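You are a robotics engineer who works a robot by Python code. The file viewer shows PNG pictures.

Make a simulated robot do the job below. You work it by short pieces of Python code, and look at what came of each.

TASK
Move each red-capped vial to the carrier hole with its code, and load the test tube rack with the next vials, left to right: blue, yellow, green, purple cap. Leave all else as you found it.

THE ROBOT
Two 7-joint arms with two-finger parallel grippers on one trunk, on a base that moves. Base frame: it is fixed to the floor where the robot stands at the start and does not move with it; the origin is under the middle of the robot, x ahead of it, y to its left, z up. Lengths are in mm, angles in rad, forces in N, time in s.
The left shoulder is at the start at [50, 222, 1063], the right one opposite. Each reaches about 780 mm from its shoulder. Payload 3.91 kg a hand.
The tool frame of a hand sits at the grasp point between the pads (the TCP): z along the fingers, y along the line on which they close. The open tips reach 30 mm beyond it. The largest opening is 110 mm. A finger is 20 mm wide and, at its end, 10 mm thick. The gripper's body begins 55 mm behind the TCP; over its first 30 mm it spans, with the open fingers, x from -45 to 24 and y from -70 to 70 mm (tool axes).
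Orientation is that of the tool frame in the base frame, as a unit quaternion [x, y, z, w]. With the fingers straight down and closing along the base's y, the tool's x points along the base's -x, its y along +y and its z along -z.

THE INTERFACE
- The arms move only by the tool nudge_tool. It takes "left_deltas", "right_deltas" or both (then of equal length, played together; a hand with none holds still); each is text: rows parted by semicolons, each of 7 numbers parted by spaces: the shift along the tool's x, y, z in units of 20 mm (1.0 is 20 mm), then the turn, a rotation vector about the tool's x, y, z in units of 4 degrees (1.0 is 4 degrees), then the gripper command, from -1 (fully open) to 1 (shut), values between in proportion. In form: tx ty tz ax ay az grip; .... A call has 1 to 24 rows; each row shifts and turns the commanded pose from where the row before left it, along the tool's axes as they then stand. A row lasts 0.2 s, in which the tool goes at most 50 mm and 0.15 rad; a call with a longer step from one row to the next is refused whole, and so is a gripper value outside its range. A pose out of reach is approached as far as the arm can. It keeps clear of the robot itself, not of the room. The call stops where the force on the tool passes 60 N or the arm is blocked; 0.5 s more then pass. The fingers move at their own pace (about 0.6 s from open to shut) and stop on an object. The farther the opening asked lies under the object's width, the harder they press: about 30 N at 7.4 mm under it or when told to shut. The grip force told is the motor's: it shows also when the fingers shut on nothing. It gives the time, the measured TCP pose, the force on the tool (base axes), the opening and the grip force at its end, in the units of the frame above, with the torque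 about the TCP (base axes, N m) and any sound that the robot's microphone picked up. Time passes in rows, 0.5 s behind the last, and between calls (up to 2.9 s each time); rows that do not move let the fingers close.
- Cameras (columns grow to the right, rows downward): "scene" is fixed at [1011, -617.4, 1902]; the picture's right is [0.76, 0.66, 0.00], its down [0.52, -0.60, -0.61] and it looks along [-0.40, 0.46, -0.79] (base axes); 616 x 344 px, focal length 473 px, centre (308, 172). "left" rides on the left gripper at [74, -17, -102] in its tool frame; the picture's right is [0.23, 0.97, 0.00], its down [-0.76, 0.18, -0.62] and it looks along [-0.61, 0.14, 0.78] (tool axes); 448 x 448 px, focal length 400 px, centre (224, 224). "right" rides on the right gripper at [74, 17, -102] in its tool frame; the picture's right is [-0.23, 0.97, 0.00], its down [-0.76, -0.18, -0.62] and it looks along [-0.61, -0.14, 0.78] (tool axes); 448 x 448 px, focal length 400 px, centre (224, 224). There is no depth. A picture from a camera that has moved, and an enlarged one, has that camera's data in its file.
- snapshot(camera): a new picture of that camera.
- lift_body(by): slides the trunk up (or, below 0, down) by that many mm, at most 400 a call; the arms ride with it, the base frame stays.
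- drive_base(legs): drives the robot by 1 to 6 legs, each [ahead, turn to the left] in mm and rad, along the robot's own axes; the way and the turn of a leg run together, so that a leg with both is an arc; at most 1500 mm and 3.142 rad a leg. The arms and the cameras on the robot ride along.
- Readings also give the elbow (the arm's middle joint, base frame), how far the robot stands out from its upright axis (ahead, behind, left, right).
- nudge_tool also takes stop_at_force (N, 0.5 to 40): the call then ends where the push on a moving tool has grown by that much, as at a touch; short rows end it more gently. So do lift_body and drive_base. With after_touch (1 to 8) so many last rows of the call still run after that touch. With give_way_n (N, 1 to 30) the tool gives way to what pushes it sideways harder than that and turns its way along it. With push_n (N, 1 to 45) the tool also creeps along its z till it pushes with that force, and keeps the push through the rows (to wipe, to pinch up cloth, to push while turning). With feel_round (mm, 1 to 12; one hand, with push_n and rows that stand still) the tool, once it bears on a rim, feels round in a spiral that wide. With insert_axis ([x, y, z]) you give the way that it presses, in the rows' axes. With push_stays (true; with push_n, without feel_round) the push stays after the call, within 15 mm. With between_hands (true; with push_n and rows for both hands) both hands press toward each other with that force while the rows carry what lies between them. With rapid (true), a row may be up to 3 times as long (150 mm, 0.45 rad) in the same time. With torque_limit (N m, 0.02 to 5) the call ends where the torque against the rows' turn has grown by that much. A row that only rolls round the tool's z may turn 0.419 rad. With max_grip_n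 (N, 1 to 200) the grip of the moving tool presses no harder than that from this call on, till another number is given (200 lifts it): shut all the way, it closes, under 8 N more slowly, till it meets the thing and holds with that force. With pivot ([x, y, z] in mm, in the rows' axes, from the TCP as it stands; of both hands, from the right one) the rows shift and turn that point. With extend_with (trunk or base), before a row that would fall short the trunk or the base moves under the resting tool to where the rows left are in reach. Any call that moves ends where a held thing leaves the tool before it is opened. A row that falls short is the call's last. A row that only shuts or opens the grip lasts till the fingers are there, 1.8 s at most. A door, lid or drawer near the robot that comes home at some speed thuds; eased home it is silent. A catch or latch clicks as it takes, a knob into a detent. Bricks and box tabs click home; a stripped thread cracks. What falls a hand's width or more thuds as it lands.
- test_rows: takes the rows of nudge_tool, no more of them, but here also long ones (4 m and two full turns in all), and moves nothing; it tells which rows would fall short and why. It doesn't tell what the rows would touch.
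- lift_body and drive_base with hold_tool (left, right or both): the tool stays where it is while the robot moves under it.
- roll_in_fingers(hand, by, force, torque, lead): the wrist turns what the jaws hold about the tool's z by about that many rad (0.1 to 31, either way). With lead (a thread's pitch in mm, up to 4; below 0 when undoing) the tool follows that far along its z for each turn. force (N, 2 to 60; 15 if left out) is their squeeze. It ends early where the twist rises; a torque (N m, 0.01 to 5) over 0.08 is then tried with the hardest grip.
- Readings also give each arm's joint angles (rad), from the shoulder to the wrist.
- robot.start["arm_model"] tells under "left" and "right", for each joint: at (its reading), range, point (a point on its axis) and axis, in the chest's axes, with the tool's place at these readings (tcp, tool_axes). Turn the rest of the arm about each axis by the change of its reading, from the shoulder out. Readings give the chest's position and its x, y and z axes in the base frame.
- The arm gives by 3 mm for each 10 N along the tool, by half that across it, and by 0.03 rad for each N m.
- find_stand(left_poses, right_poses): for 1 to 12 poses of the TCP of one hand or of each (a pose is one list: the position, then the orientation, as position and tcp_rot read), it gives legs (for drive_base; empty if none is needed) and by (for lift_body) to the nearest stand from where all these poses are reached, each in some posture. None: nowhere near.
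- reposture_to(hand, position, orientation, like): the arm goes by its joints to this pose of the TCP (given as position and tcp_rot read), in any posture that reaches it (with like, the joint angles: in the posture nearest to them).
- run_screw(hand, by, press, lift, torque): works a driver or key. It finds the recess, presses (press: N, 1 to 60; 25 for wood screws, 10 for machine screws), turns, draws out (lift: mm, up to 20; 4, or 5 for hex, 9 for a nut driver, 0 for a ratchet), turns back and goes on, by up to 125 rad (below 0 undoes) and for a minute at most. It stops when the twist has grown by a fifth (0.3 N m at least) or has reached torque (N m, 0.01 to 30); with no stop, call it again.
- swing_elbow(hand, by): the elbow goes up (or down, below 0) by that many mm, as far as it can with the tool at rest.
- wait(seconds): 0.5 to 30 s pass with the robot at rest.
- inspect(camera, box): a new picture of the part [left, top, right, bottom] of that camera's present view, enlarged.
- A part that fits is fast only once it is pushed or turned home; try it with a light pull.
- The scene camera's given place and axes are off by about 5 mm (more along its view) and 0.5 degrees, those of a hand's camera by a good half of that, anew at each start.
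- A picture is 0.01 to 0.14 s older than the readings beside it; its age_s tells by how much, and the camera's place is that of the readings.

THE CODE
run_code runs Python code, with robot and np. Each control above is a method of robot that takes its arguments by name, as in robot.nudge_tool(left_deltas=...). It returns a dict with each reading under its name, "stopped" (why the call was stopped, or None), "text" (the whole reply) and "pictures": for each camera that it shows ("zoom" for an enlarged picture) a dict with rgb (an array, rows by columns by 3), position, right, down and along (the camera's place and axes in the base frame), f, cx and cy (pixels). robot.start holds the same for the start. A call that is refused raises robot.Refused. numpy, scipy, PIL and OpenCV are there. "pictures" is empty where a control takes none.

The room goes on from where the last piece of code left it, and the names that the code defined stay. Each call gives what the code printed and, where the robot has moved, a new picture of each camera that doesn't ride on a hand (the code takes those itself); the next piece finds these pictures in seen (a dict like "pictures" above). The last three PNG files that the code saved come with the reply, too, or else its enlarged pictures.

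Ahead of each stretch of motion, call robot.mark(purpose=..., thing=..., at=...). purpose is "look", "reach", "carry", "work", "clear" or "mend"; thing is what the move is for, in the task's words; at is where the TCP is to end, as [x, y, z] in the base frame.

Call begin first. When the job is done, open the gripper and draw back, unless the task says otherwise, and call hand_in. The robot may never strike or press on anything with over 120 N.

Request:
begin()

```text
The code runs in /workdir/runs/start0.
t: 0.0
left_position: [378.5, 140.9, 1121.9]
left_tcp_rot: [-0.001, 1.0, 0.0, 0.0]
left_wrist_force: [-0.2, -0.4, 0.0]
left_moment: [-0.02, 0.0, -0.02]
left_finger_gap: 109.8
left_grasp_force: 0.0
left_joint angles: [2.033, 0.613, -1.321, 1.686, -1.093, 2.011, -1.909]
left_elbow: [275.6, 379.1, 1178.3]
right_position: [292.5, -175.7, 1139.7]
right_tcp_rot: [0.0, 1.0, 0.0, 0.001]
right_wrist_force: [-0.2, 0.1, -0.5]
right_moment: [0.02, 0.0, 0.0]
right_finger_gap: 109.8
right_grasp_force: 0.1
right_joint angles: [2.19, 0.801, -1.309, 1.943, -0.848, 2.011, -1.773]
right_elbow: [226.2, -422.9, 1198.7]
trunk travel left (down, up): [-305.0, 177.0]
robot x, y, heading: [0.1, 1.7, -0.002]
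stands out: [423.0, 293.0, 445.0, 488.0]
chest position: [1.0, -1.0, 1062.8]
chest axes: [[1.0, 0.0, 0.0], [0.0, 1.0, 0.0], [0.0, 0.0, 1.0]]
at 0 s; pictures: scene
```

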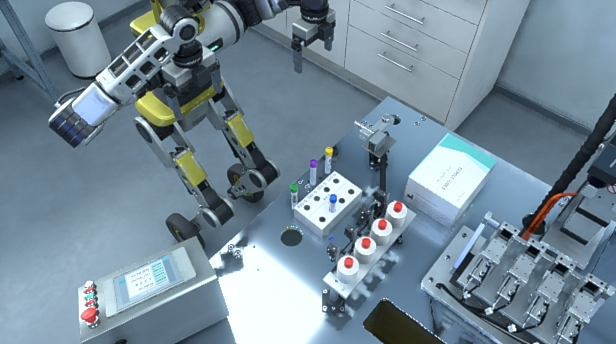

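```python
from PIL import Image
import json
print({k:v for k,v in robot.start.items() if k not in ('pictures','text')})
def save(p,name,sc=1):
    im=Image.fromarray(np.asarray(p['rgb']).astype(np.uint8))
    if sc!=1: im=im.resize((int(im.width*sc),int(im.height*sc)),Image.LANCZOS)
    im.save(name)
r=robot.inspect(camera='scene',box=[270,120,430,320])
z0=r['pictures']['zoom'];print({k:v for k,v in z0.items() if k!='rgb'},z0['rgb'].shape)
save(z0,'z0.png')
l0=robot.snapshot(camera='left')['pictures']['left']; save(l0,'l0.png',2)
r0=robot.snapshot(camera='right')['pictures']['right']; save(r0,'r0.png',2)
```

```text
{'stopped': None, 't': 0.0, 'left_position': [378.5, 140.9, 1121.9], 'left_tcp_rot': [-0.001, 1.0, 0.0, 0.0], 'left_wrist_force': [-0.2, -0.4, 0.0], 'left_moment': [-0.02, 0.0, -0.02], 'left_finger_gap': 109.8, 'left_grasp_force': 0.0, 'left_joint angles': [2.033, 0.613, -1.321, 1.686, -1.093, 2.011, -1.909], 'left_elbow': [275.6, 379.1, 1178.3], 'right_position': [292.5, -175.7, 1139.7], 'right_tcp_rot': [0.0, 1.0, 0.0, 0.001], 'right_wrist_force': [-0.2, 0.1, -0.5], 'right_moment': [0.02, 0.0, 0.0], 'right_finger_gap': 109.8, 'right_grasp_force': 0.1, 'right_joint angles': [2.19, 0.801, -1.309, 1.943, -0.848, 2.011, -1.773], 'right_elbow': [226.2, -422.9, 1198.7], 'trunk travel left (down, up)': [-305.0, 177.0], 'robot x, y, heading': [0.1, 1.7, -0.002], 'stands out': [423.0, 293.0, 445.0, 488.0], 'chest position': [1.0, -1.0, 1062.8], 'chest axes': [[1.0, 0.0, 0.0], [0.0, 1.0, 0.0], [0.0, 0.0, 1.0]], 'arm_model': {'left': {'at': [2.03366, 0.61261, -1.32052, 1.68529, -1.09275, 2.00992, -1.90991], 'range': [[-1.15192, 2.96706], [-0.40143, 2.56563], [-2.56563, 2.56563], [0.03491, 2.51327], [-2.86234, 2.86234], [-2.00713, 2.00713], [-3.00197, 3.00197]], 'point':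 [[50.0, 157.8, 0.0], [50.0, 222.2, 0.0], [115.4, 273.6, 32.6], [275.6, 377.5, 118.1], [318.9, 308.5, 165.7], [377.9, 141.4, 249.0], [378.0, 141.4, 194.0]], 'axis': [[0.0, -1.0, 0.0], [-0.4465, 0.0, 0.8948], [-0.7321, -0.575, -0.3653], [0.5601, -0.2027, -0.8033], [-0.3016, 0.8532, -0.4256], [0.9427, 0.3335, 0.0004], [-0.0006, 0.0003, 1.0]], 'slides': [False, False, False, False, False, False, False], 'tcp': [378.0, 141.4, 59.0], 'tool_axes': [[-1.0, -0.0009, -0.0006], [-0.0009, 1.0, -0.0003], [0.0006, -0.0003, -1.0]]}, 'right': {'at': [2.18969, 0.8018, -1.3097, 1.94255, -0.84823, 2.00992, -1.77238], 'range': [[-1.15192, 2.96706], [-0.40143, 2.56563], [-2.56563, 2.56563], [0.03491, 2.51327], [-2.86234, 2.86234], [-2.00713, 2.00713], [-3.00197, 3.00197]], 'point': [[50.0, -157.8, 0.0], [50.0, -222.2, 0.0], [100.6, -286.4, 36.0], [226.9, -422.7, 132.3], [257.2, -349.4, 183.4], [292.7, -175.7, 266.6], [292.7, -175.7, 211.6]], 'axis': [[0.0, -1.0, 0.0], [0.5801, 0.0, -0.8145], [0.5664, -0.7186, 0.4035], [-0.7116, -0.1795, 0.6793], [0.1815, 0.887, 0.4245], [-0.9797, 0.2004, 0.0002], [-0.0003, -0.0007, -1.0]], 'slides': [False, False, False, False, False, False, False], 'tcp': [292.7, -175.8, 76.6], 'tool_axes': [[-1.0, 0.0002, 0.0003], [0.0002, 1.0, -0.0007], [-0.0003, -0.0007, -1.0]]}}}
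{'position': array([1011. , -617.4, 1902. ]), 'right': array([0.7552, 0.6555, 0.    ]), 'down': array([ 0.5207, -0.5999, -0.6074]), 'along': array([-0.3981,  0.4587, -0.7944]), 'f': 812.8, 'cx': 235.8, 'cy': 89.4, 'age_s': 0.107} (344, 616, 3)
at 0 s; pictures: z0.png, l0.png, r0.png
```

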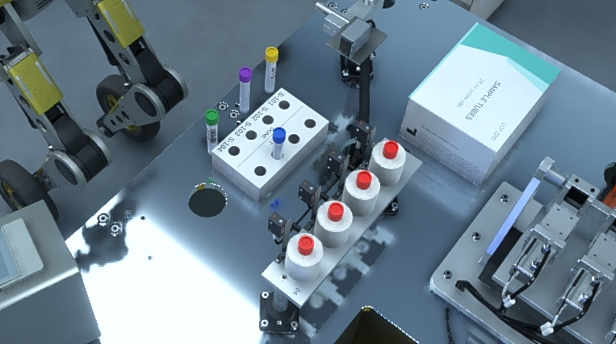

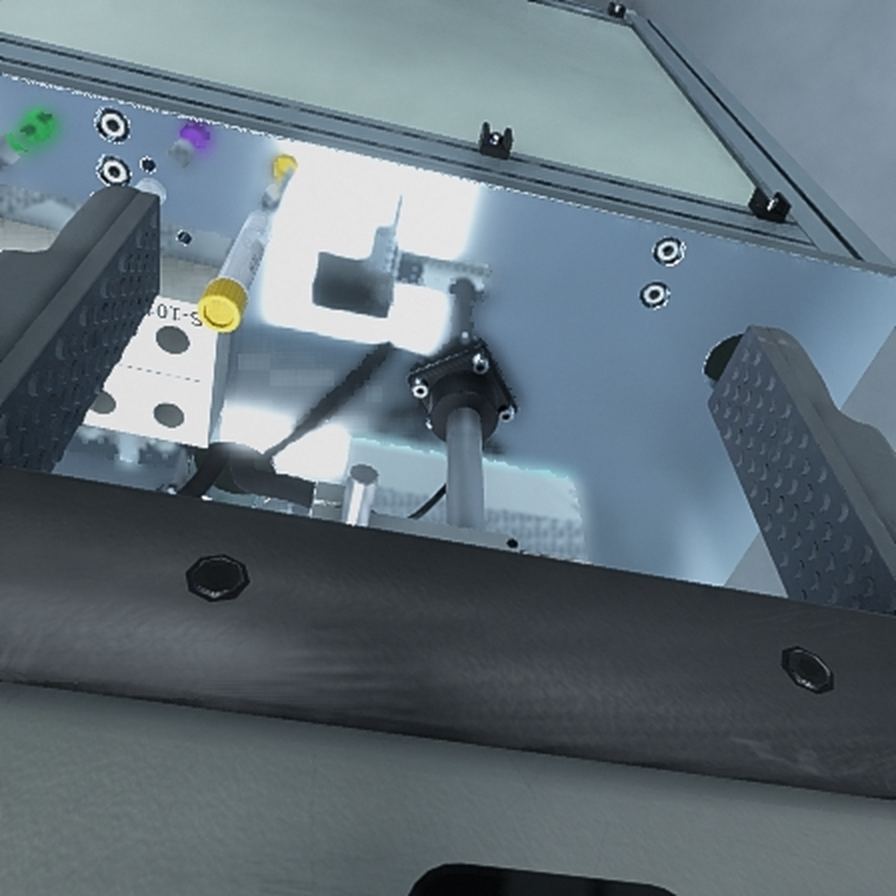

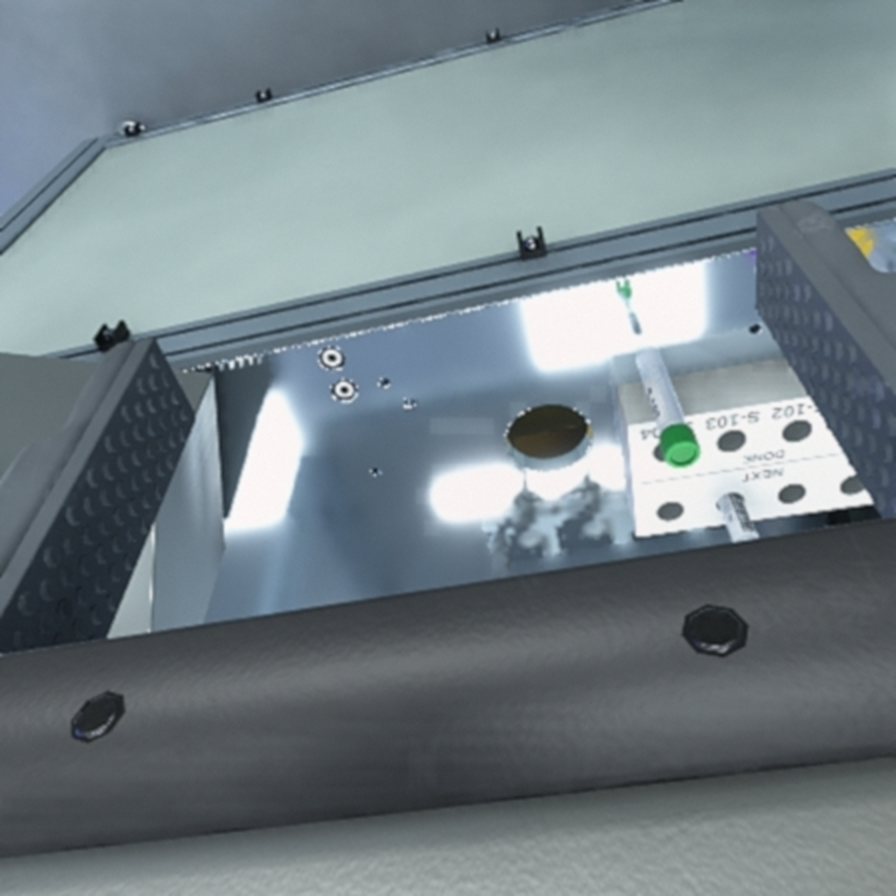

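```python
def insp(cam,box,name=None,sc=1):
    p=robot.inspect(camera=cam,box=box)['pictures']['zoom']
    if name: save(p,name,sc)
    return p
z1=insp('scene',[275,140,385,202],'z1.png',2)
z2=insp('scene',[275,180,385,242],'z2.png',2)
z3=insp('scene',[315,195,425,257],'z3.png',2)
for z in (z1,z2,z3): print({k:v for k,v in z.items() if k!='rgb'},z['rgb'].shape)
print({k:v for k,v in l0.items() if k!='rgb'});print({k:v for k,v in r0.items() if k!='rgb'})
```

```text
{'position': array([1011. , -617.4, 1902. ]), 'right': array([0.7552, 0.6555, 0.    ]), 'down': array([ 0.5207, -0.5999, -0.6074]), 'along': array([-0.3981,  0.4587, -0.7944]), 'f': 2622.0, 'cx': 185.9, 'cy': 177.5, 'age_s': 0.107} (344, 616, 3)
{'position': array([1011. , -617.4, 1902. ]), 'right': array([0.7552, 0.6555, 0.    ]), 'down': array([ 0.5207, -0.5999, -0.6074]), 'along': array([-0.3981,  0.4587, -0.7944]), 'f': 2622.0, 'cx': 185.9, 'cy': -44.4, 'age_s': 0.107} (344, 616, 3)
{'position': array([1011. , -617.4, 1902. ]), 'right': array([0.7552, 0.6555, 0.    ]), 'down': array([ 0.5207, -0.5999, -0.6074]), 'along': array([-0.3981,  0.4587, -0.7944]), 'f': 2622.0, 'cx': -36.0, 'cy': -127.6, 'age_s': 0.107} (344, 616, 3)
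{'position': array([ 305.1,  124.7, 1225.5]), 'right': array([-0.2285,  0.9735, -0.0013]), 'down': array([0.7604, 0.1793, 0.6243]), 'along': array([ 0.608 ,  0.1416, -0.7812]), 'f': 400.3, 'cx': 224.0, 'cy': 224.0, 'age_s': 0.034}
{'position': array([ 219.4, -157.6, 1241.6]), 'right': array([ 2.271e-01,  9.739e-01, -6.000e-04]), 'down': array([ 0.7626, -0.1774,  0.6221]), 'along': array([ 0.6057, -0.1417, -0.783 ]), 'f': 400.3, 'cx': 224.0, 'cy': 224.0, 'age_s': 0.044}
at 0 s; pictures: z1.png, z2.png, z3.png
```

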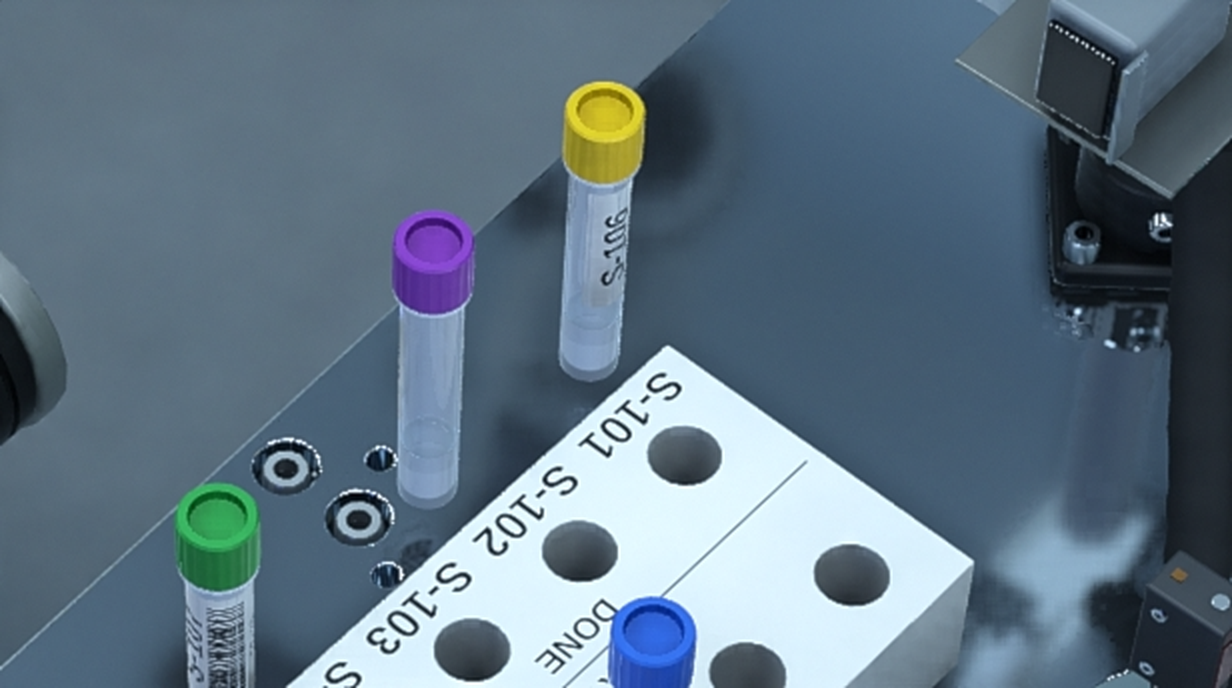

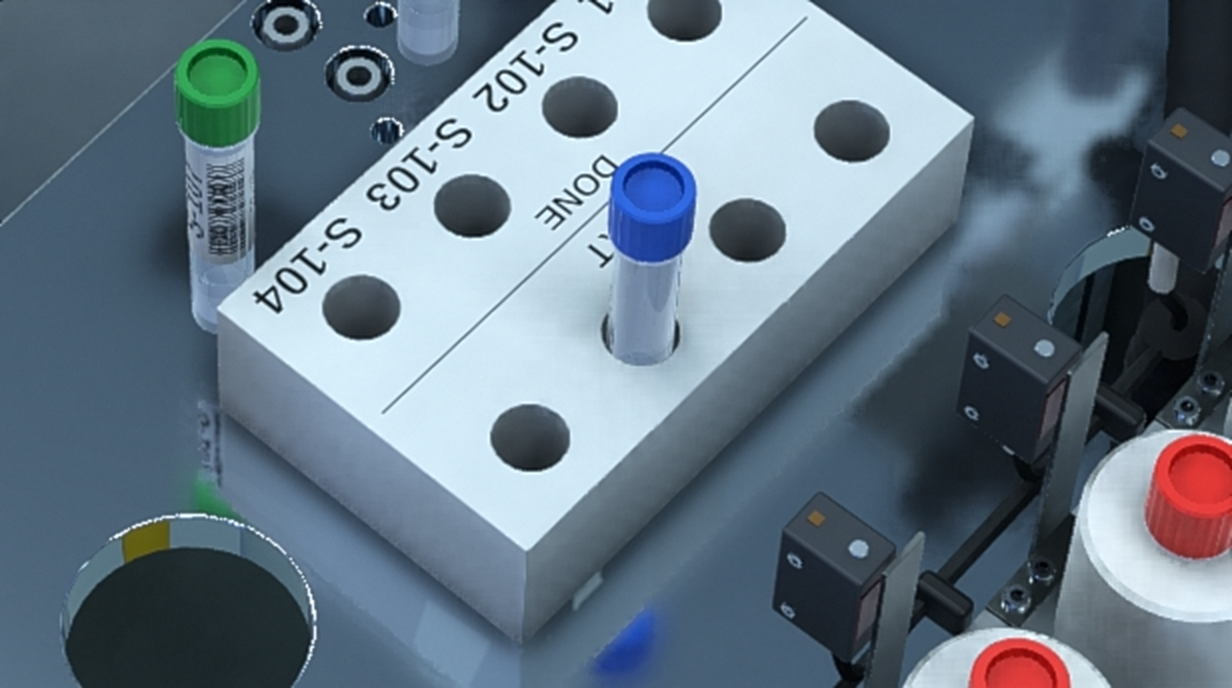

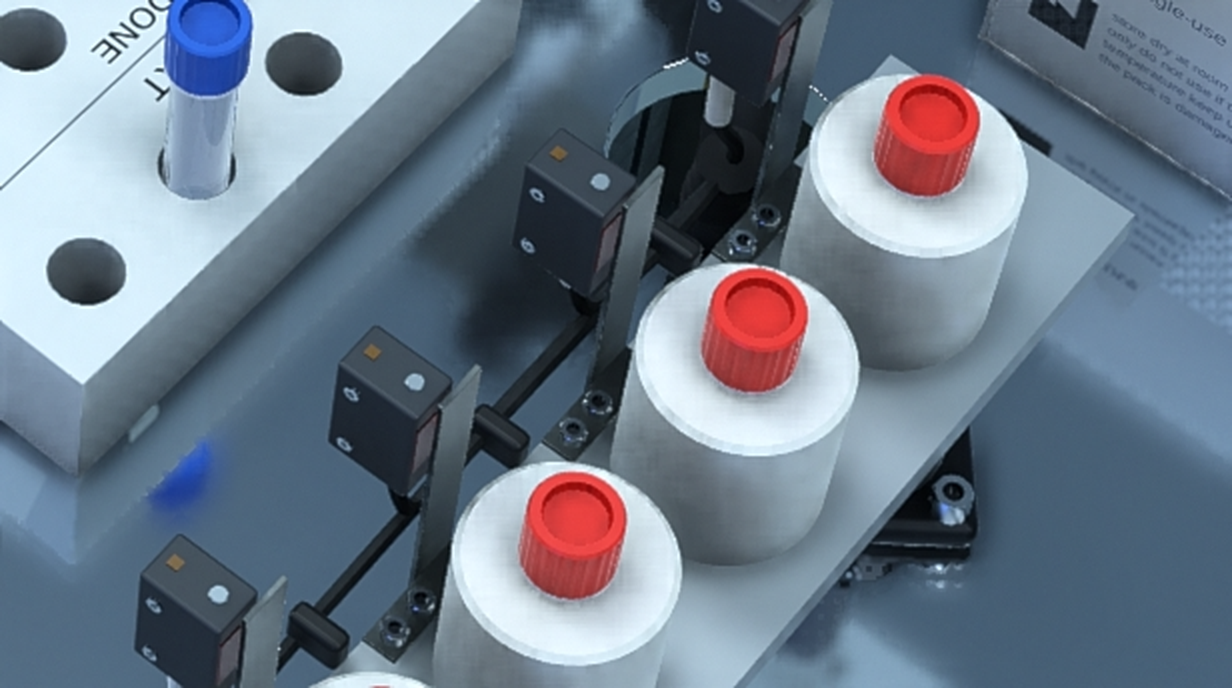

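```python
z4=insp('scene',[305,235,415,297],'z4.png',2)
lz=insp('left',[0,70,170,240],'lz.png',2)
rz=insp('right',[290,140,448,298],'rz.png',2)
for z in (z4,lz,rz): print({k:v for k,v in z.items() if k!='rgb'},z['rgb'].shape)
```

```text
{'position': array([1011. , -617.4, 1902. ]), 'right': array([0.7552, 0.6555, 0.    ]), 'down': array([ 0.5207, -0.5999, -0.6074]), 'along': array([-0.3981,  0.4587, -0.7944]), 'f': 2622.0, 'cx': 19.5, 'cy': -349.5, 'age_s': 0.107} (344, 616, 3)
{'position': array([ 305.1,  124.7, 1225.5]), 'right': array([-0.2285,  0.9735, -0.0013]), 'down': array([0.7604, 0.1793, 0.6243]), 'along': array([ 0.608 ,  0.1416, -0.7812]), 'f': 1054.9, 'cx': 590.3, 'cy': 405.8, 'age_s': 0.034} (448, 448, 3)
{'position': array([ 219.4, -157.6, 1241.6]), 'right': array([ 2.271e-01,  9.739e-01, -6.000e-04]), 'down': array([ 0.7626, -0.1774,  0.6221]), 'along': array([ 0.6057, -0.1417, -0.783 ]), 'f': 1135.0, 'cx': -187.1, 'cy': 238.2, 'age_s': 0.044} (448, 448, 3)
at 0 s; pictures: z4.png, lz.png, rz.png
```

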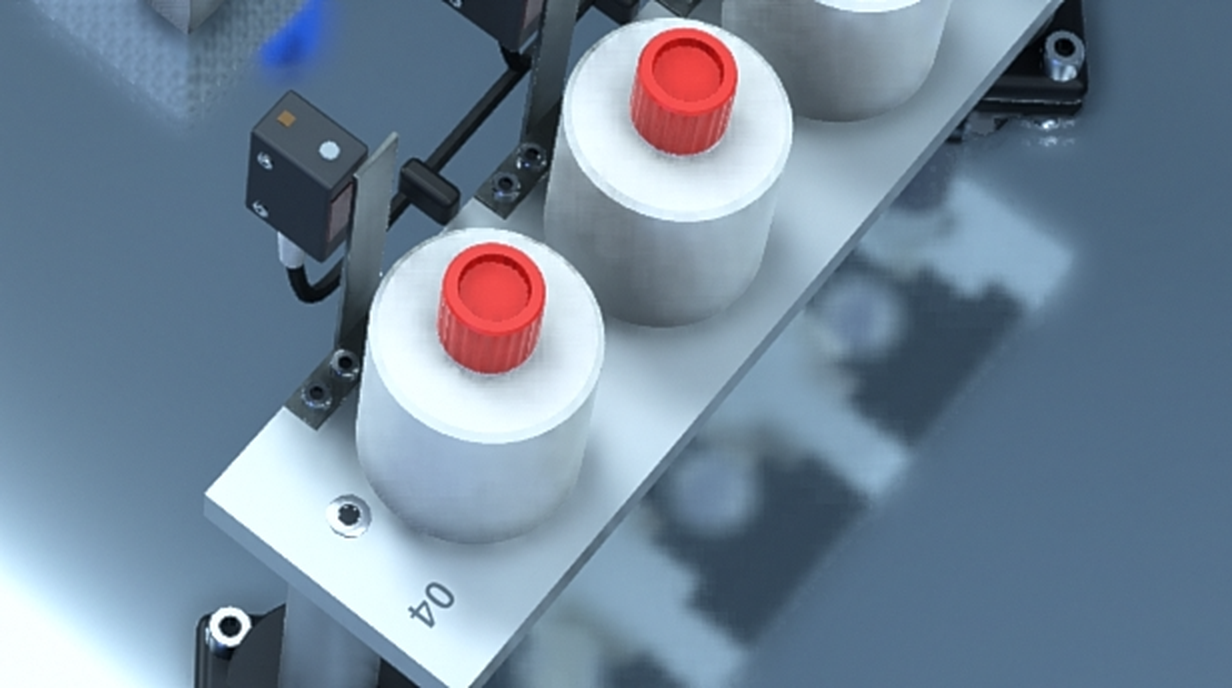

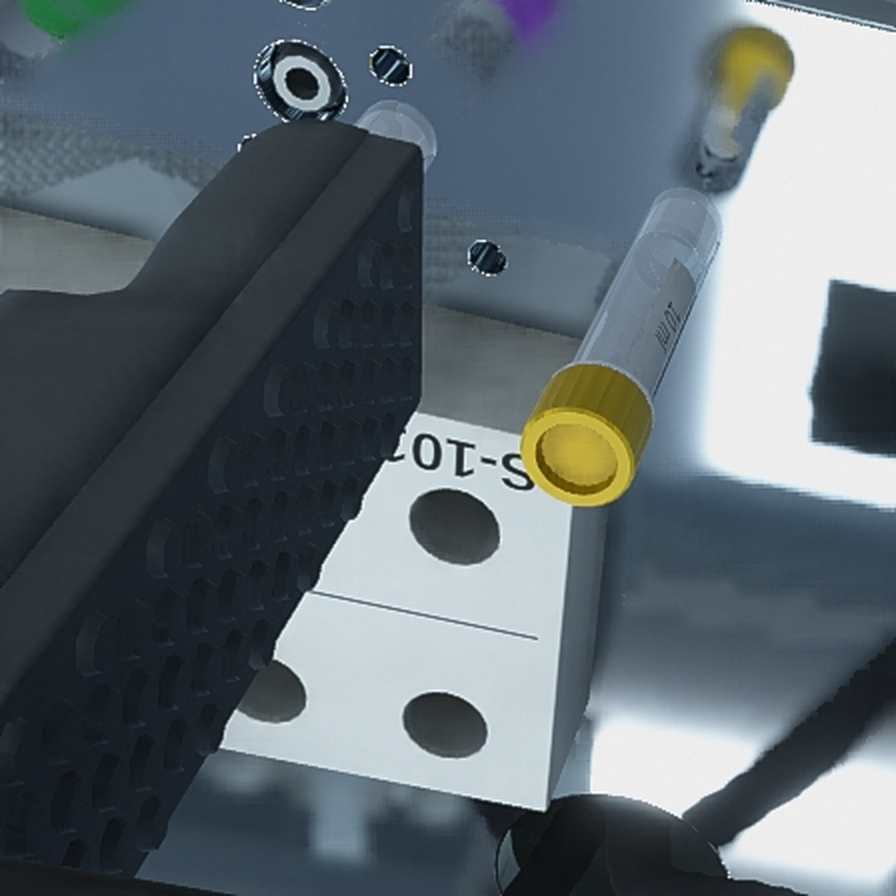

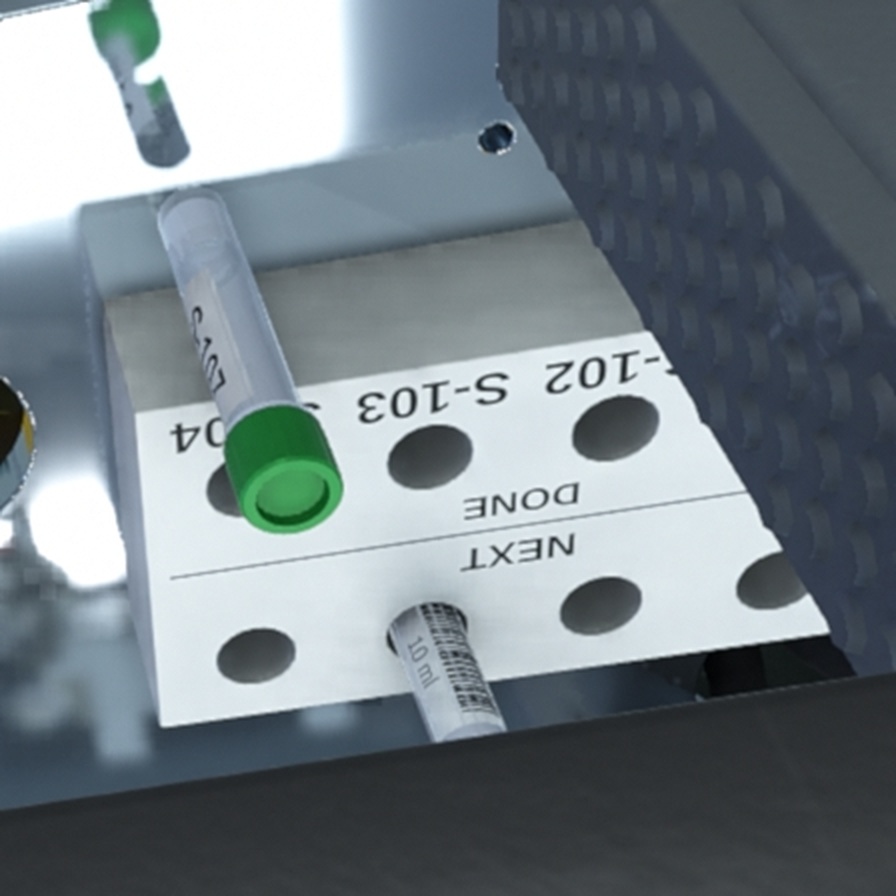

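```python
def ray(p,u,v,sc=1):
    u=u/sc; v=v/sc
    d=np.array(p['along'])+np.array(p['right'])*(u-p['cx'])/p['f']+np.array(p['down'])*(v-p['cy'])/p['f']
    return np.array(p['position'],float),d/np.linalg.norm(d)
def tri(*rs):
    A=np.zeros((3,3));b=np.zeros(3)
    for o,d in rs:
        M=np.eye(3)-np.outer(d,d);A+=M;b+=M@o
    x=np.linalg.solve(A,b)
    return x.round(1),[round(float(np.linalg.norm(np.cross(x-o,d))),1) for o,d in rs]
def atz(r,z):
    o,d=r; return (o+d*(z-o[2])/d[2]).round(1)
def proj(p,X,sc=1):
    d=np.array(X,float)-np.array(p['position']);w=d@np.array(p['along'])
    return np.array([p['cx']+p['f']*(d@np.array(p['right']))/w,p['cy']+p['f']*(d@np.array(p['down']))/w])*sc
print('yellow top',tri(ray(z1,605,110,2),ray(lz,578,457,2)))
print('yellow base',tri(ray(z1,589,357,2),ray(lz,686,222,2)))
print('h101',tri(ray(z1,684,455,2),ray(lz,454,526,2)))
print('n1',tri(ray(z1,851,574,2),ray(lz,445,724,2)))
print('corner far left',tri(ray(z1,973,561,2),ray(lz,546,810,2)))
print('screw',tri(ray(z1,359,518,2),ray(lz,301,83,2)))
print('green top',tri(ray(z1,217,514,2),ray(rz,292,494,2)))
print('h102',tri(ray(z2,579,107,2),ray(rz,615,428,2)))
print('h103',tri(ray(z2,472,205,2),ray(rz,430,456,2)))
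print('n2',tri(ray(z2,747,230,2),ray(rz,601,605,2)))
print('n2 l',tri(ray(z2,747,230,2),ray(rz,601,605,2),ray(lz,264,690,2)),tri(ray(rz,601,605,2),ray(lz,264,690,2)))
print('n1 lr',tri(ray(rz,778,580,2),ray(lz,445,724,2)))
print('n4',tri(ray(z2,530,437,2),ray(rz,256,655,2)))
print('corner far right',tri(ray(z2,526,549,2),ray(rz,161,726,2)))
print('corner near right',tri(ray(z2,217,308,2),ray(rz,135,412,2)))
```

```text
yellow top (array([503.6,  60.9, 899.3]), [3.3, 3.3])
yellow base (array([503.5,  60.7, 797.7]), [3.7, 3.7])
h101 (array([561.3,  25.5, 841.8]), [3.6, 3.6])
n1 (array([614.9,  24.5, 841.3]), [3.4, 3.4])
corner far left (array([635.1,  47.7, 841. ]), [3.5, 3.5])
screw (array([492. , -18.5, 796.6]), [3.9, 3.9])
green top (array([513.6, -97.4, 902.7]), [2.0, 2.0])
h102 (array([560.1, -17.6, 846.1]), [2.2, 2.2])
h103 (array([559.1, -57. , 845.8]), [2.2, 2.2])
n2 (array([613.8, -18.5, 845.2]), [2.2, 2.2])
n2 l (array([615.1, -15.7, 842.7]), [4.3, 1.7, 3.8]) (array([620.6, -13.9, 838.4]), [0.8, 0.8])
n1 lr (array([620.8,  26. , 839.1]), [1.1, 1.1])
n4 (array([611.8, -97.8, 844.9]), [2.3, 2.3])
corner far right (array([ 630.7, -121.8,  844.7]), [2.3, 2.3])
corner near right (array([ 532.3, -119.5,  845.4]), [2.5, 2.5])
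at 0 s; pictures: none, as the robot has not moved
```

```python
z5=insp('scene',[320,105,450,178],'z5.png',2)
lz2=insp('left',[140,150,290,300],'lz2.png',2)
for z in (930,940,950,960,970):
    print(z,[atz(r,z) for r in (ray(z3,931,114,2),ray(z3,759,309,2),ray(z3,576,514,2),ray(z4,494,288,2))])
s0=robot.start['pictures']['scene']
print('edge',atz(ray(z1,720,8,2),797),atz(ray(z1,10,660,2),797))
print('hmi',[atz(ray(s0,u,v),797) for u,v in ((228,316),(210,262))])
q=[0,1,0,0]
poses=[[760,-195,970]+q,[760,-195,1070]+q,[760,-15,970]+q,[760,-15,1070]+q,[567,26,910]+q,[567,-94,910]+q,[508,62,905]+q,[508,62,1070]+q,[518,-94,905]+q]
print(robot.find_stand(right_poses=poses))
```

```text
930 [array([759.1,  11.7, 930. ]), array([759.6, -54.3, 930. ]), array([ 759.7, -120.4,  930. ]), array([ 760.1, -186.7,  930. ])]
940 [array([761.6,   5.2, 940. ]), array([762.1, -60.1, 940. ]), array([ 762.3, -125.6,  940. ]), array([ 762.7, -191.1,  940. ])]
950 [array([764.2,  -1.2, 950. ]), array([764.7, -65.9, 950. ]), array([ 764.9, -130.7,  950. ]), array([ 765.3, -195.6,  950. ])]
960 [array([766.8,  -7.7, 960. ]), array([767.3, -71.7, 960. ]), array([ 767.5, -135.8,  960. ]), array([ 767.8, -200. ,  960. ])]
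970 [array([769.4, -14.2, 970. ]), array([769.9, -77.5, 970. ]), array([ 770.1, -140.9,  970. ]), array([ 770.4, -204.4,  970. ])]
edge [450.7 176.6 797. ] [ 451.8 -113.2  797. ]
hmi [array([ 596.6, -431.3,  797. ]), array([ 457.9, -364.2,  797. ])]
{'stopped': None, 'text': 'legs: [[150.0, 0.0], [0.0, 0.524]]\nby: 100.0', 'legs': [[150.0, 0.0], [0.0, 0.524]], 'by': 100.0, 'pictures': {}}
at 0 s; pictures: scene, z5.png, lz2.png
```

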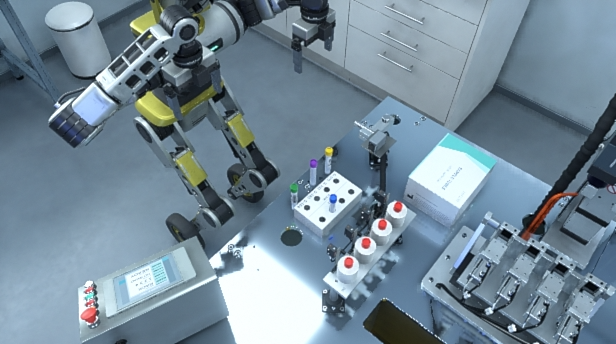

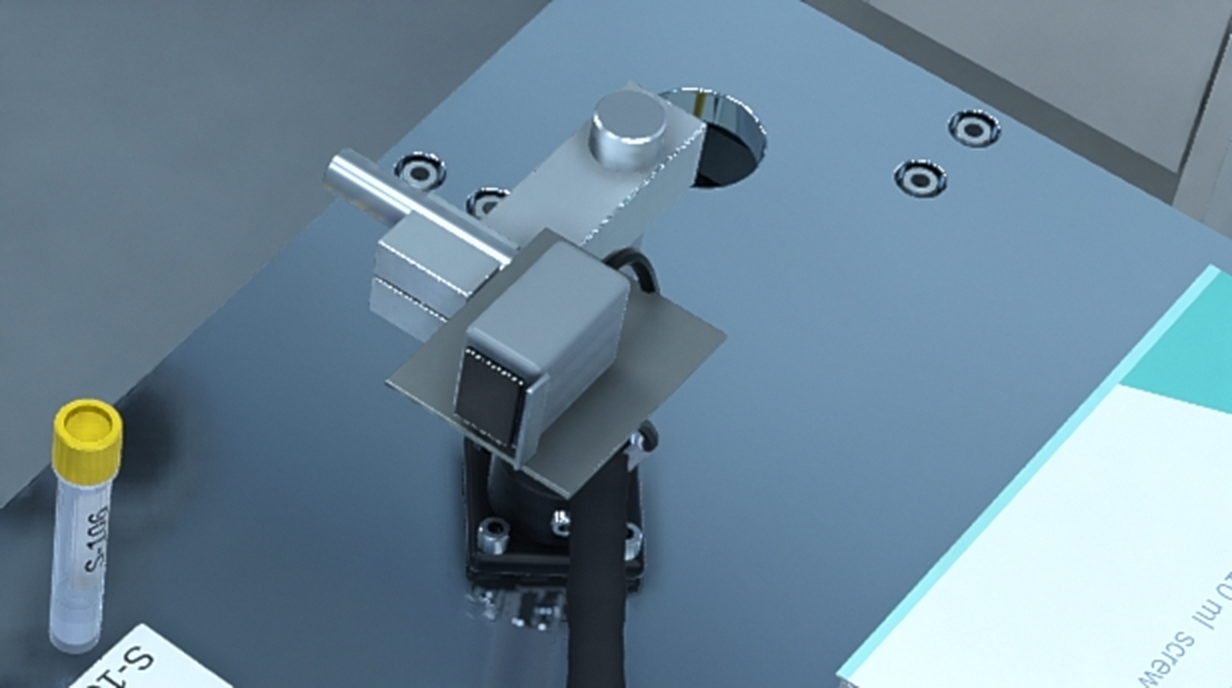

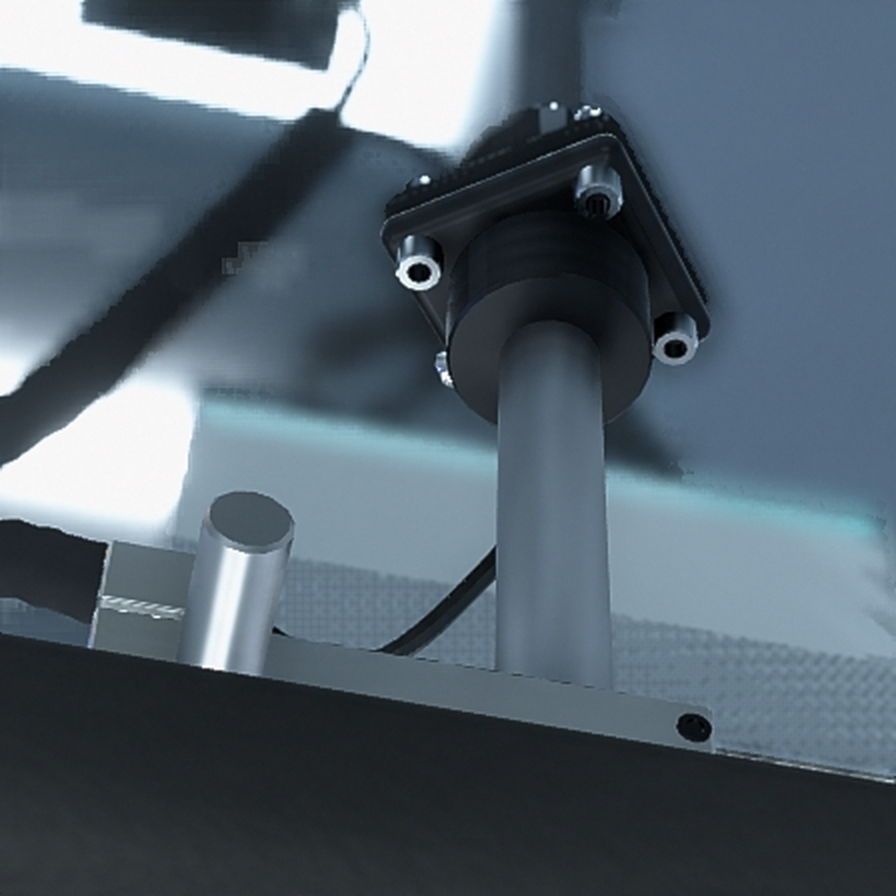

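```python
print('rod end',tri(ray(z5,336,172,2),ray(lz2,250,520,2)))
print('clamp corner',tri(ray(z5,372,306,2),ray(lz2,108,542,2)))
print('bolt',tri(ray(z5,493,530,2),ray(lz2,419,272,2)))
for z in (960,980,1000,1020):
    print(z,'post top',atz(ray(z5,629,116,2),z),'plate',atz(ray(z5,385,382,2),z),atz(ray(z5,569,497,2),z),atz(ray(z5,728,335,2),z),'scan top',atz(ray(z5,535,368,2),z))
import cv2
from scipy.spatial.transform import Rotation as Rot
from scipy.optimize import least_squares
AM=robot.start['arm_model']
def fk(side,q,full=False):
    m=AM[side];R=np.eye(3);t=np.zeros(3);pts=[]
    for i in range(7):
        p=np.array(m['point'][i]);a=np.array(m['axis'][i]);a=a/np.linalg.norm(a)
        pts.append(R@p+t)
        Ri=Rot.from_rotvec(a*(q[i]-m['at'][i])).as_matrix()
        t=R@(p-Ri@p)+t;R=R@Ri
    P=R@np.array(m['tcp'])+t;A=R@np.array(m['tool_axes']).T
    return (P,A,pts) if full else (P,A)
# cap widths
def capw(p,u,v,hue,sc=2):
    im=np.asarray(p['rgb']).astype(np.uint8)
    big=cv2.resize(im,None,fx=4,fy=4,interpolation=cv2.INTER_CUBIC)
    b=big.astype(int); ch=b.max(2)-b.min(2)
    m=(ch>60).astype(np.uint8)
    n,lab=cv2.connectedComponents(m); k=lab[int(v*4/sc),int(u*4/sc)]
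    ys,xs=np.nonzero(lab==k)
    d=np.array(p['along'])+np.outer(((xs+.5)/4-p['cx'])/p['f'],p['right'])+np.outer(((ys+.5)/4-p['cy'])/p['f'],p['down'])
    az=np.arctan2(d[:,1],d[:,0])
    return az.max()-az.min()
C=np.array([1011,-617.4,1902])
for nm,p,u,v,X in (('y',z1,605,150,[503.6,60.9]),('g',z1,217,570,[513.6,-97.4]),('b',z2,652,240,[612.8,-58])):
    w=capw(p,u,v,0);print(nm,w*np.linalg.norm(C[:2]-X))
for p,u,v in ((z3,931,114),(z3,759,309),(z3,576,514),(z4,494,288)):
    w=capw(p,u,v,0)
    print([round(w*np.linalg.norm(C[:2]-atz(ray(p,u,v,2),z)[:2]),2) for z in (940,960,980,1000,1020)])
```

```text
rod end (array([529. , 137.8, 963.5]), [2.9, 2.9])
clamp corner (array([557.8, 118.8, 942. ]), [2.1, 2.1])
bolt (array([582.9, 169. , 813.4]), [3.7, 3.7])
960 post top [577.6 211.1 960. ] plate [585.6  82.7 960. ] [648.4  82.6 960. ] [647.8 159.6 960. ] scan top [614.1 114.2 960. ]
980 post top [586.8 193.5 980. ] plate [594.6  67.8 980. ] [656.1  67.7 980. ] [655.5 143.1 980. ] scan top [622.5  98.6 980. ]
1000 post top [ 596.   175.9 1000. ] plate [ 603.7   52.9 1000. ] [ 663.8   52.9 1000. ] [ 663.2  126.6 1000. ] scan top [ 630.9   83.1 1000. ]
1020 post top [ 605.2  158.3 1020. ] plate [ 612.7   38.1 1020. ] [ 671.5   38.  1020. ] [ 670.9  110.1 1020. ] scan top [ 639.4   67.6 1020. ]
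y 20.018206137672394
g 19.97220308552082
b 20.584366186570584
[np.float64(20.81), np.float64(20.38), np.float64(19.95), np.float64(19.51), np.float64(19.08)]
[np.float64(20.8), np.float64(20.37), np.float64(19.93), np.float64(19.5), np.float64(19.07)]
[np.float64(20.79), np.float64(20.36), np.float64(19.93), np.float64(19.49), np.float64(19.06)]
[np.float64(20.98), np.float64(20.55), np.float64(20.11), np.float64(19.67), np.float64(19.24)]
at 0 s; pictures: none, as the robot has not moved
```

```python
g1=insp('scene',[250,0,390,80],'g1.png',2)
g2=insp('scene',[100,20,290,126],'g2.png',2)
g3=insp('scene',[60,150,400,340],'g3.png',2)
for p,T in ((g1,robot.start['left_position']),(g2,robot.start['right_position'])):
    T=np.array(T)
    print([proj(p,T+d,2).round() for d in ([10,55,-30],[-10,55,-30],[10,-65,-30],[-10,-65,-30],[45,70,55],[45,-70,55],[-24,-70,55])])
```

```text
[array([715., 451.]), array([666., 424.]), array([460., 646.]), array([410., 617.]), array([852., 241.]), array([540., 474.]), array([356., 371.])]
[array([785., 487.]), array([749., 462.]), array([535., 665.]), array([498., 638.]), array([850., 330.]), array([537., 545.]), array([404., 449.])]
at 0 s; pictures: g1.png, g2.png, g3.png
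```

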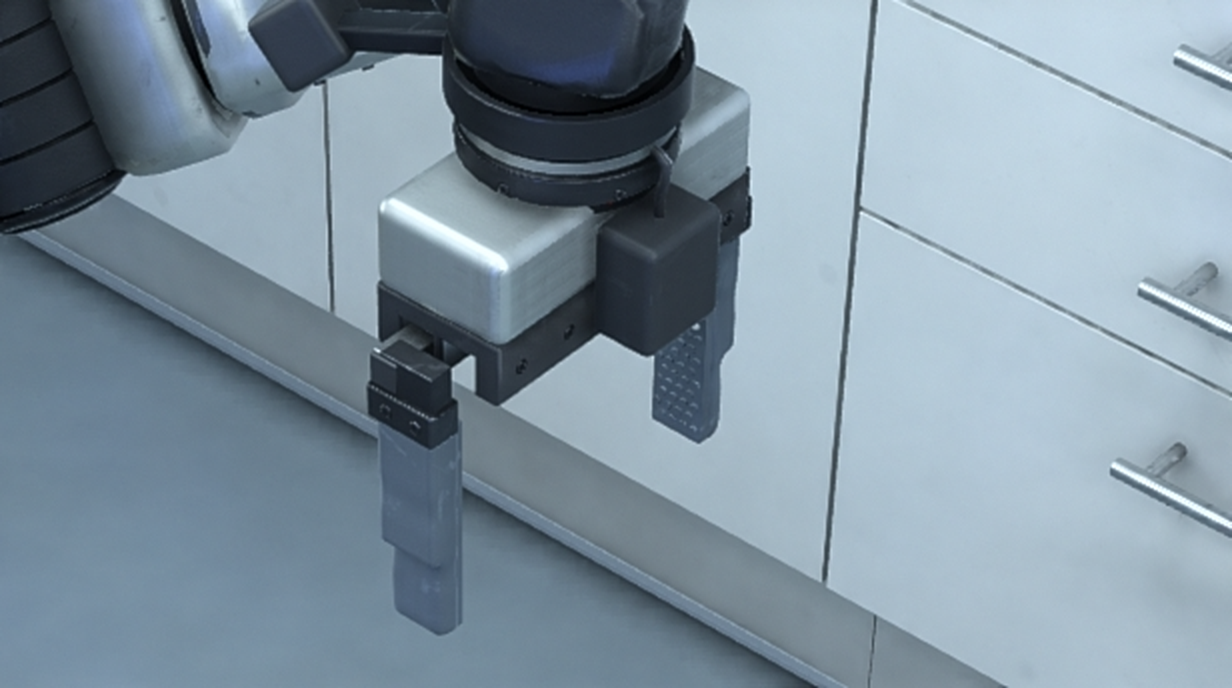

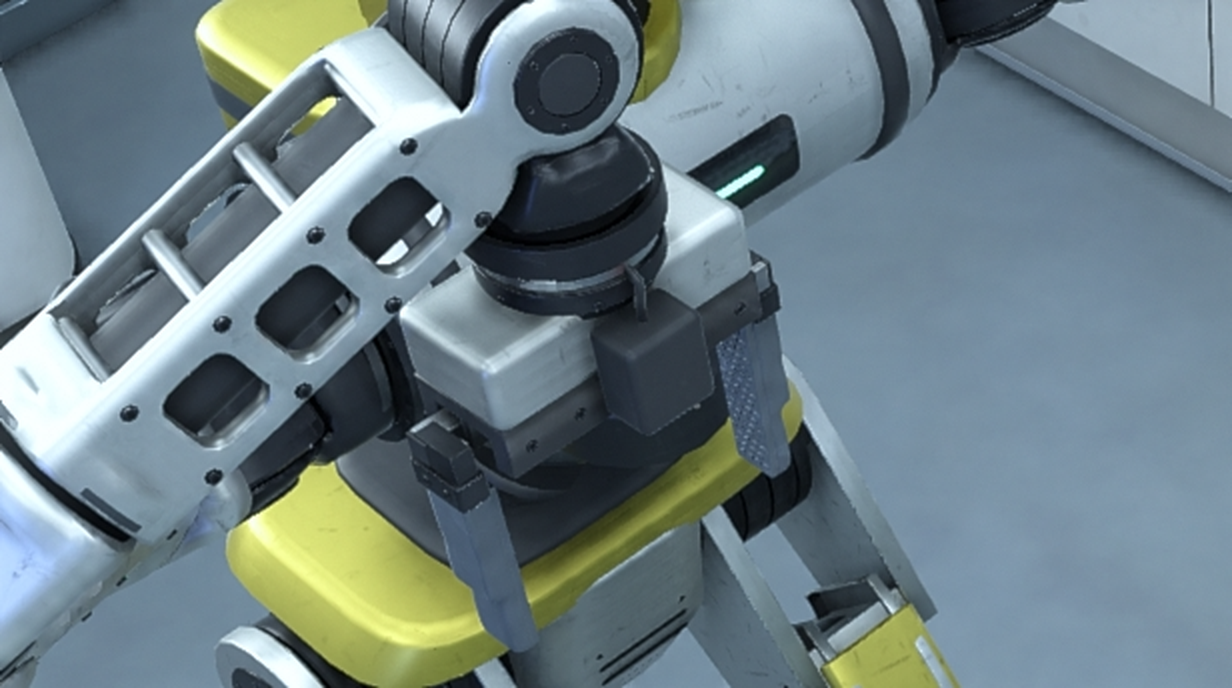

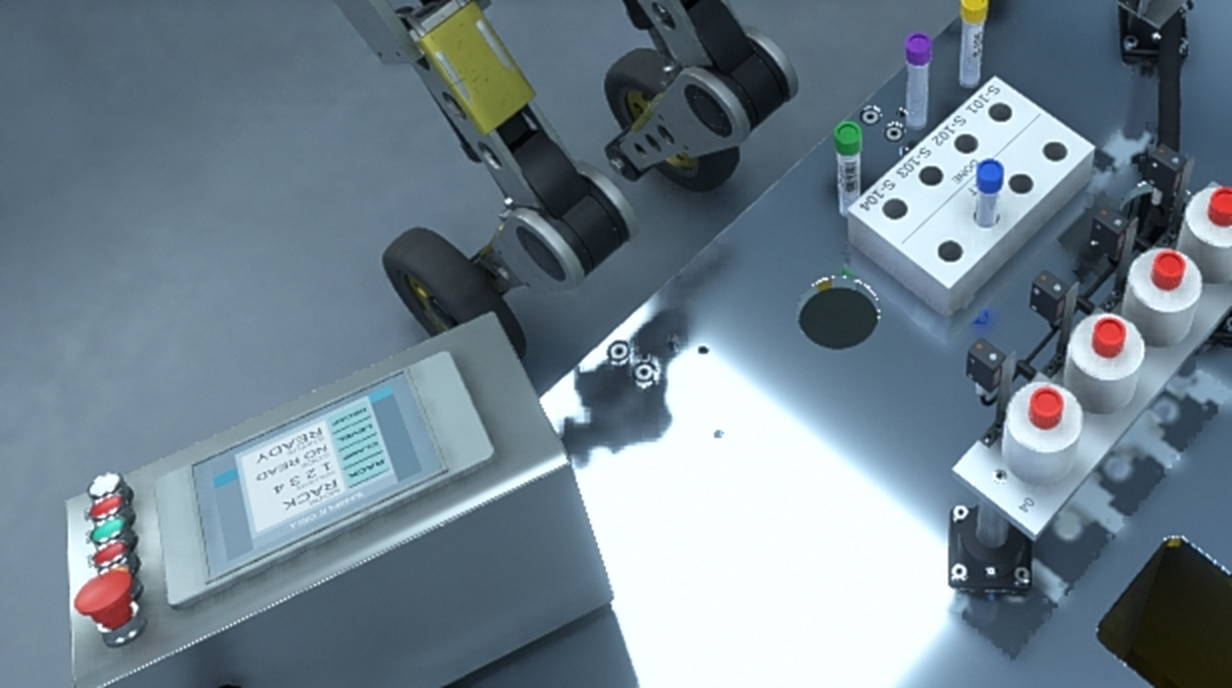

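```python
def aty(r,y):
    o,d=r; return (o+d*(y-o[1])/d[1]).round(1)
def atx(r,x):
    o,d=r; return (o+d*(x-o[0])/d[0]).round(1)
for y in (100,120,140,160):
    print(y,aty(ray(g3,575,228,2),-y),aty(ray(g3,740,88,2),y),'front',aty(ray(g3,612,240,2),-y))
h0=insp('scene',[100,250,200,312],'h0.png',2)
def Rtool(tilt,yaw=0):
    return Rot.from_euler('z',yaw,degrees=True)*Rot.from_euler('y',-tilt,degrees=True)*Rot.from_quat([0,1,0,0])
print(Rtool(20).as_matrix().round(3))
q=list(Rtool(20).as_quat())
poses=[[767,-204,983]+q,[767,-204,1100]+q,[767,-15,983]+q,[767,-15,1100]+q,[559,26,910]+q,[559,-94,910]+q,[500,62,905]+q,[500,62,1070]+q,[510,-94,905]+q]
print(robot.find_stand(right_poses=poses)['text'])
# table front seen by hand cameras
print(atz(ray(l0,60,84,2),794),atz(ray(l0,850,262,2),794),atz(ray(r0,300,350,2),794))
```

```text
100 [ 104.1 -100.   352.2] [165.8 100.  454.1] front [ 170.3 -100.   397.4]
120 [ 139.2 -120.   412.1] [142.3 120.  413.7] front [ 202.8 -120.   455.6]
140 [ 174.2 -140.   472. ] [118.7 140.  373.3] front [ 235.3 -140.   513.7]
160 [ 209.3 -160.   531.9] [ 95.1 160.  333. ] front [ 267.8 -160.   571.9]
[[-0.94   0.     0.342]
 [ 0.     1.     0.   ]
 [-0.342  0.    -0.94 ]]
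legs: [[150.0, 0.0], [0.0, 0.262]]
by: 100.0
[456.3 -42.2 794. ] [452.5 398.8 794. ] [ 464.5 -313.9  794. ]
at 0 s; pictures: scene, h0.png
```

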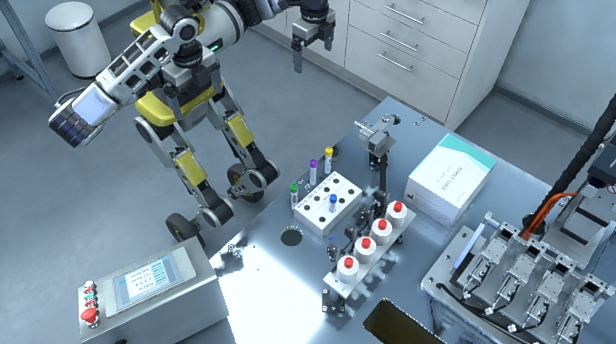

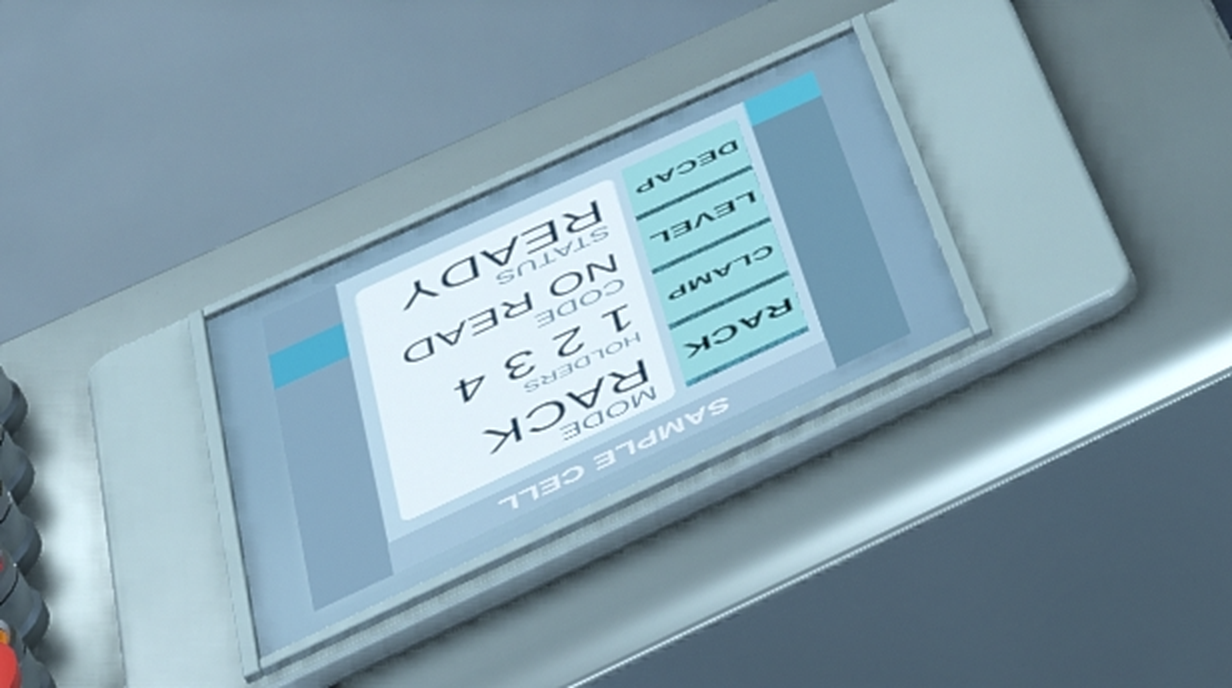

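```python
def brief(r,side='right'):
    global last
    last=r
    print('t',r.get('t'),'stopped',r['stopped'],'| pos',r[side+'_position'],r[side+'_tcp_rot'],'F',r[side+'_wrist_force'],'gap',r[side+'_finger_gap'],'grip',r[side+'_grasp_force'])
    ex=[k for k in r if k not in robot.start]
    if ex: print({k:r[k] for k in ex})
robot.mark(purpose='reach',thing='red-capped vial',at=[462,-176,1230])
r=robot.lift_body(by=90);brief(r)
r=robot.drive_base(legs=[[170,0]]);brief(r);print(r['text'])
def snap(c): return robot.snapshot(camera=c)['pictures'][c]
l1=snap('left');r1=snap('right');save(l1,'l1.png',2);save(r1,'r1.png',2)
st1=r
```

```text
t 1.7 stopped None | pos [292.4, -176.8, 1229.1] [0.0, 1.0, 0.0, 0.0] F [-0.8, 0.2, 0.7] gap 109.8 grip 0.0
t 7.6 stopped stopped in leg 1: the robot was blocked (the scanner: something stands in the base's way); the commanded pose is now the measured one | pos [456.0, -176.2, 1230.4] [0.001, 1.0, 0.0, 0.001] F [1.1, 0.1, -0.1] gap 109.8 grip 0.1
{'stops so far': 1, 'stopped in leg 1': "the robot was blocked (the scanner: something stands in the base's way); the commanded pose is now the measured one"}
t: 7.6
left_position: [540.6, 140.0, 1212.0]
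left_tcp_rot: [0.0, 1.0, 0.0, 0.0]
left_wrist_force: [0.2, -0.3, 0.3]
left_moment: [-0.02, 0.01, -0.03]
left_finger_gap: 109.8
left_grasp_force: 0.1
left_joint angles: [2.03, 0.614, -1.318, 1.689, -1.094, 2.009, -1.908]
left_elbow: [438.9, 377.6, 1272.7]
right_position: [456.0, -176.2, 1230.4]
right_tcp_rot: [0.001, 1.0, 0.0, 0.001]
right_wrist_force: [1.1, 0.1, -0.1]
right_moment: [0.04, -0.02, -0.03]
right_finger_gap: 109.8
right_grasp_force: 0.1
right_joint angles: [2.189, 0.803, -1.311, 1.944, -0.85, 2.009, -1.773]
right_elbow: [388.0, -422.8, 1291.1]
trunk travel left (down, up): [-396.0, 86.0]
robot x, y, heading: [164.0, 5.0, -0.006]
stands out: [423.0, 293.0, 445.0, 488.0]
chest position: [161.8, -0.3, 1154.5]
chest axes: [[1.0, -0.0008, 0.0], [0.0008, 1.0, 0.0], [0.0, 0.0, 1.0]]
stops so far: 1
stopped in leg 1: the robot was blocked (the scanner: something stands in the base's way); the commanded pose is now the measured one
at 8 s; pictures: scene, l1.png, r1.png
```

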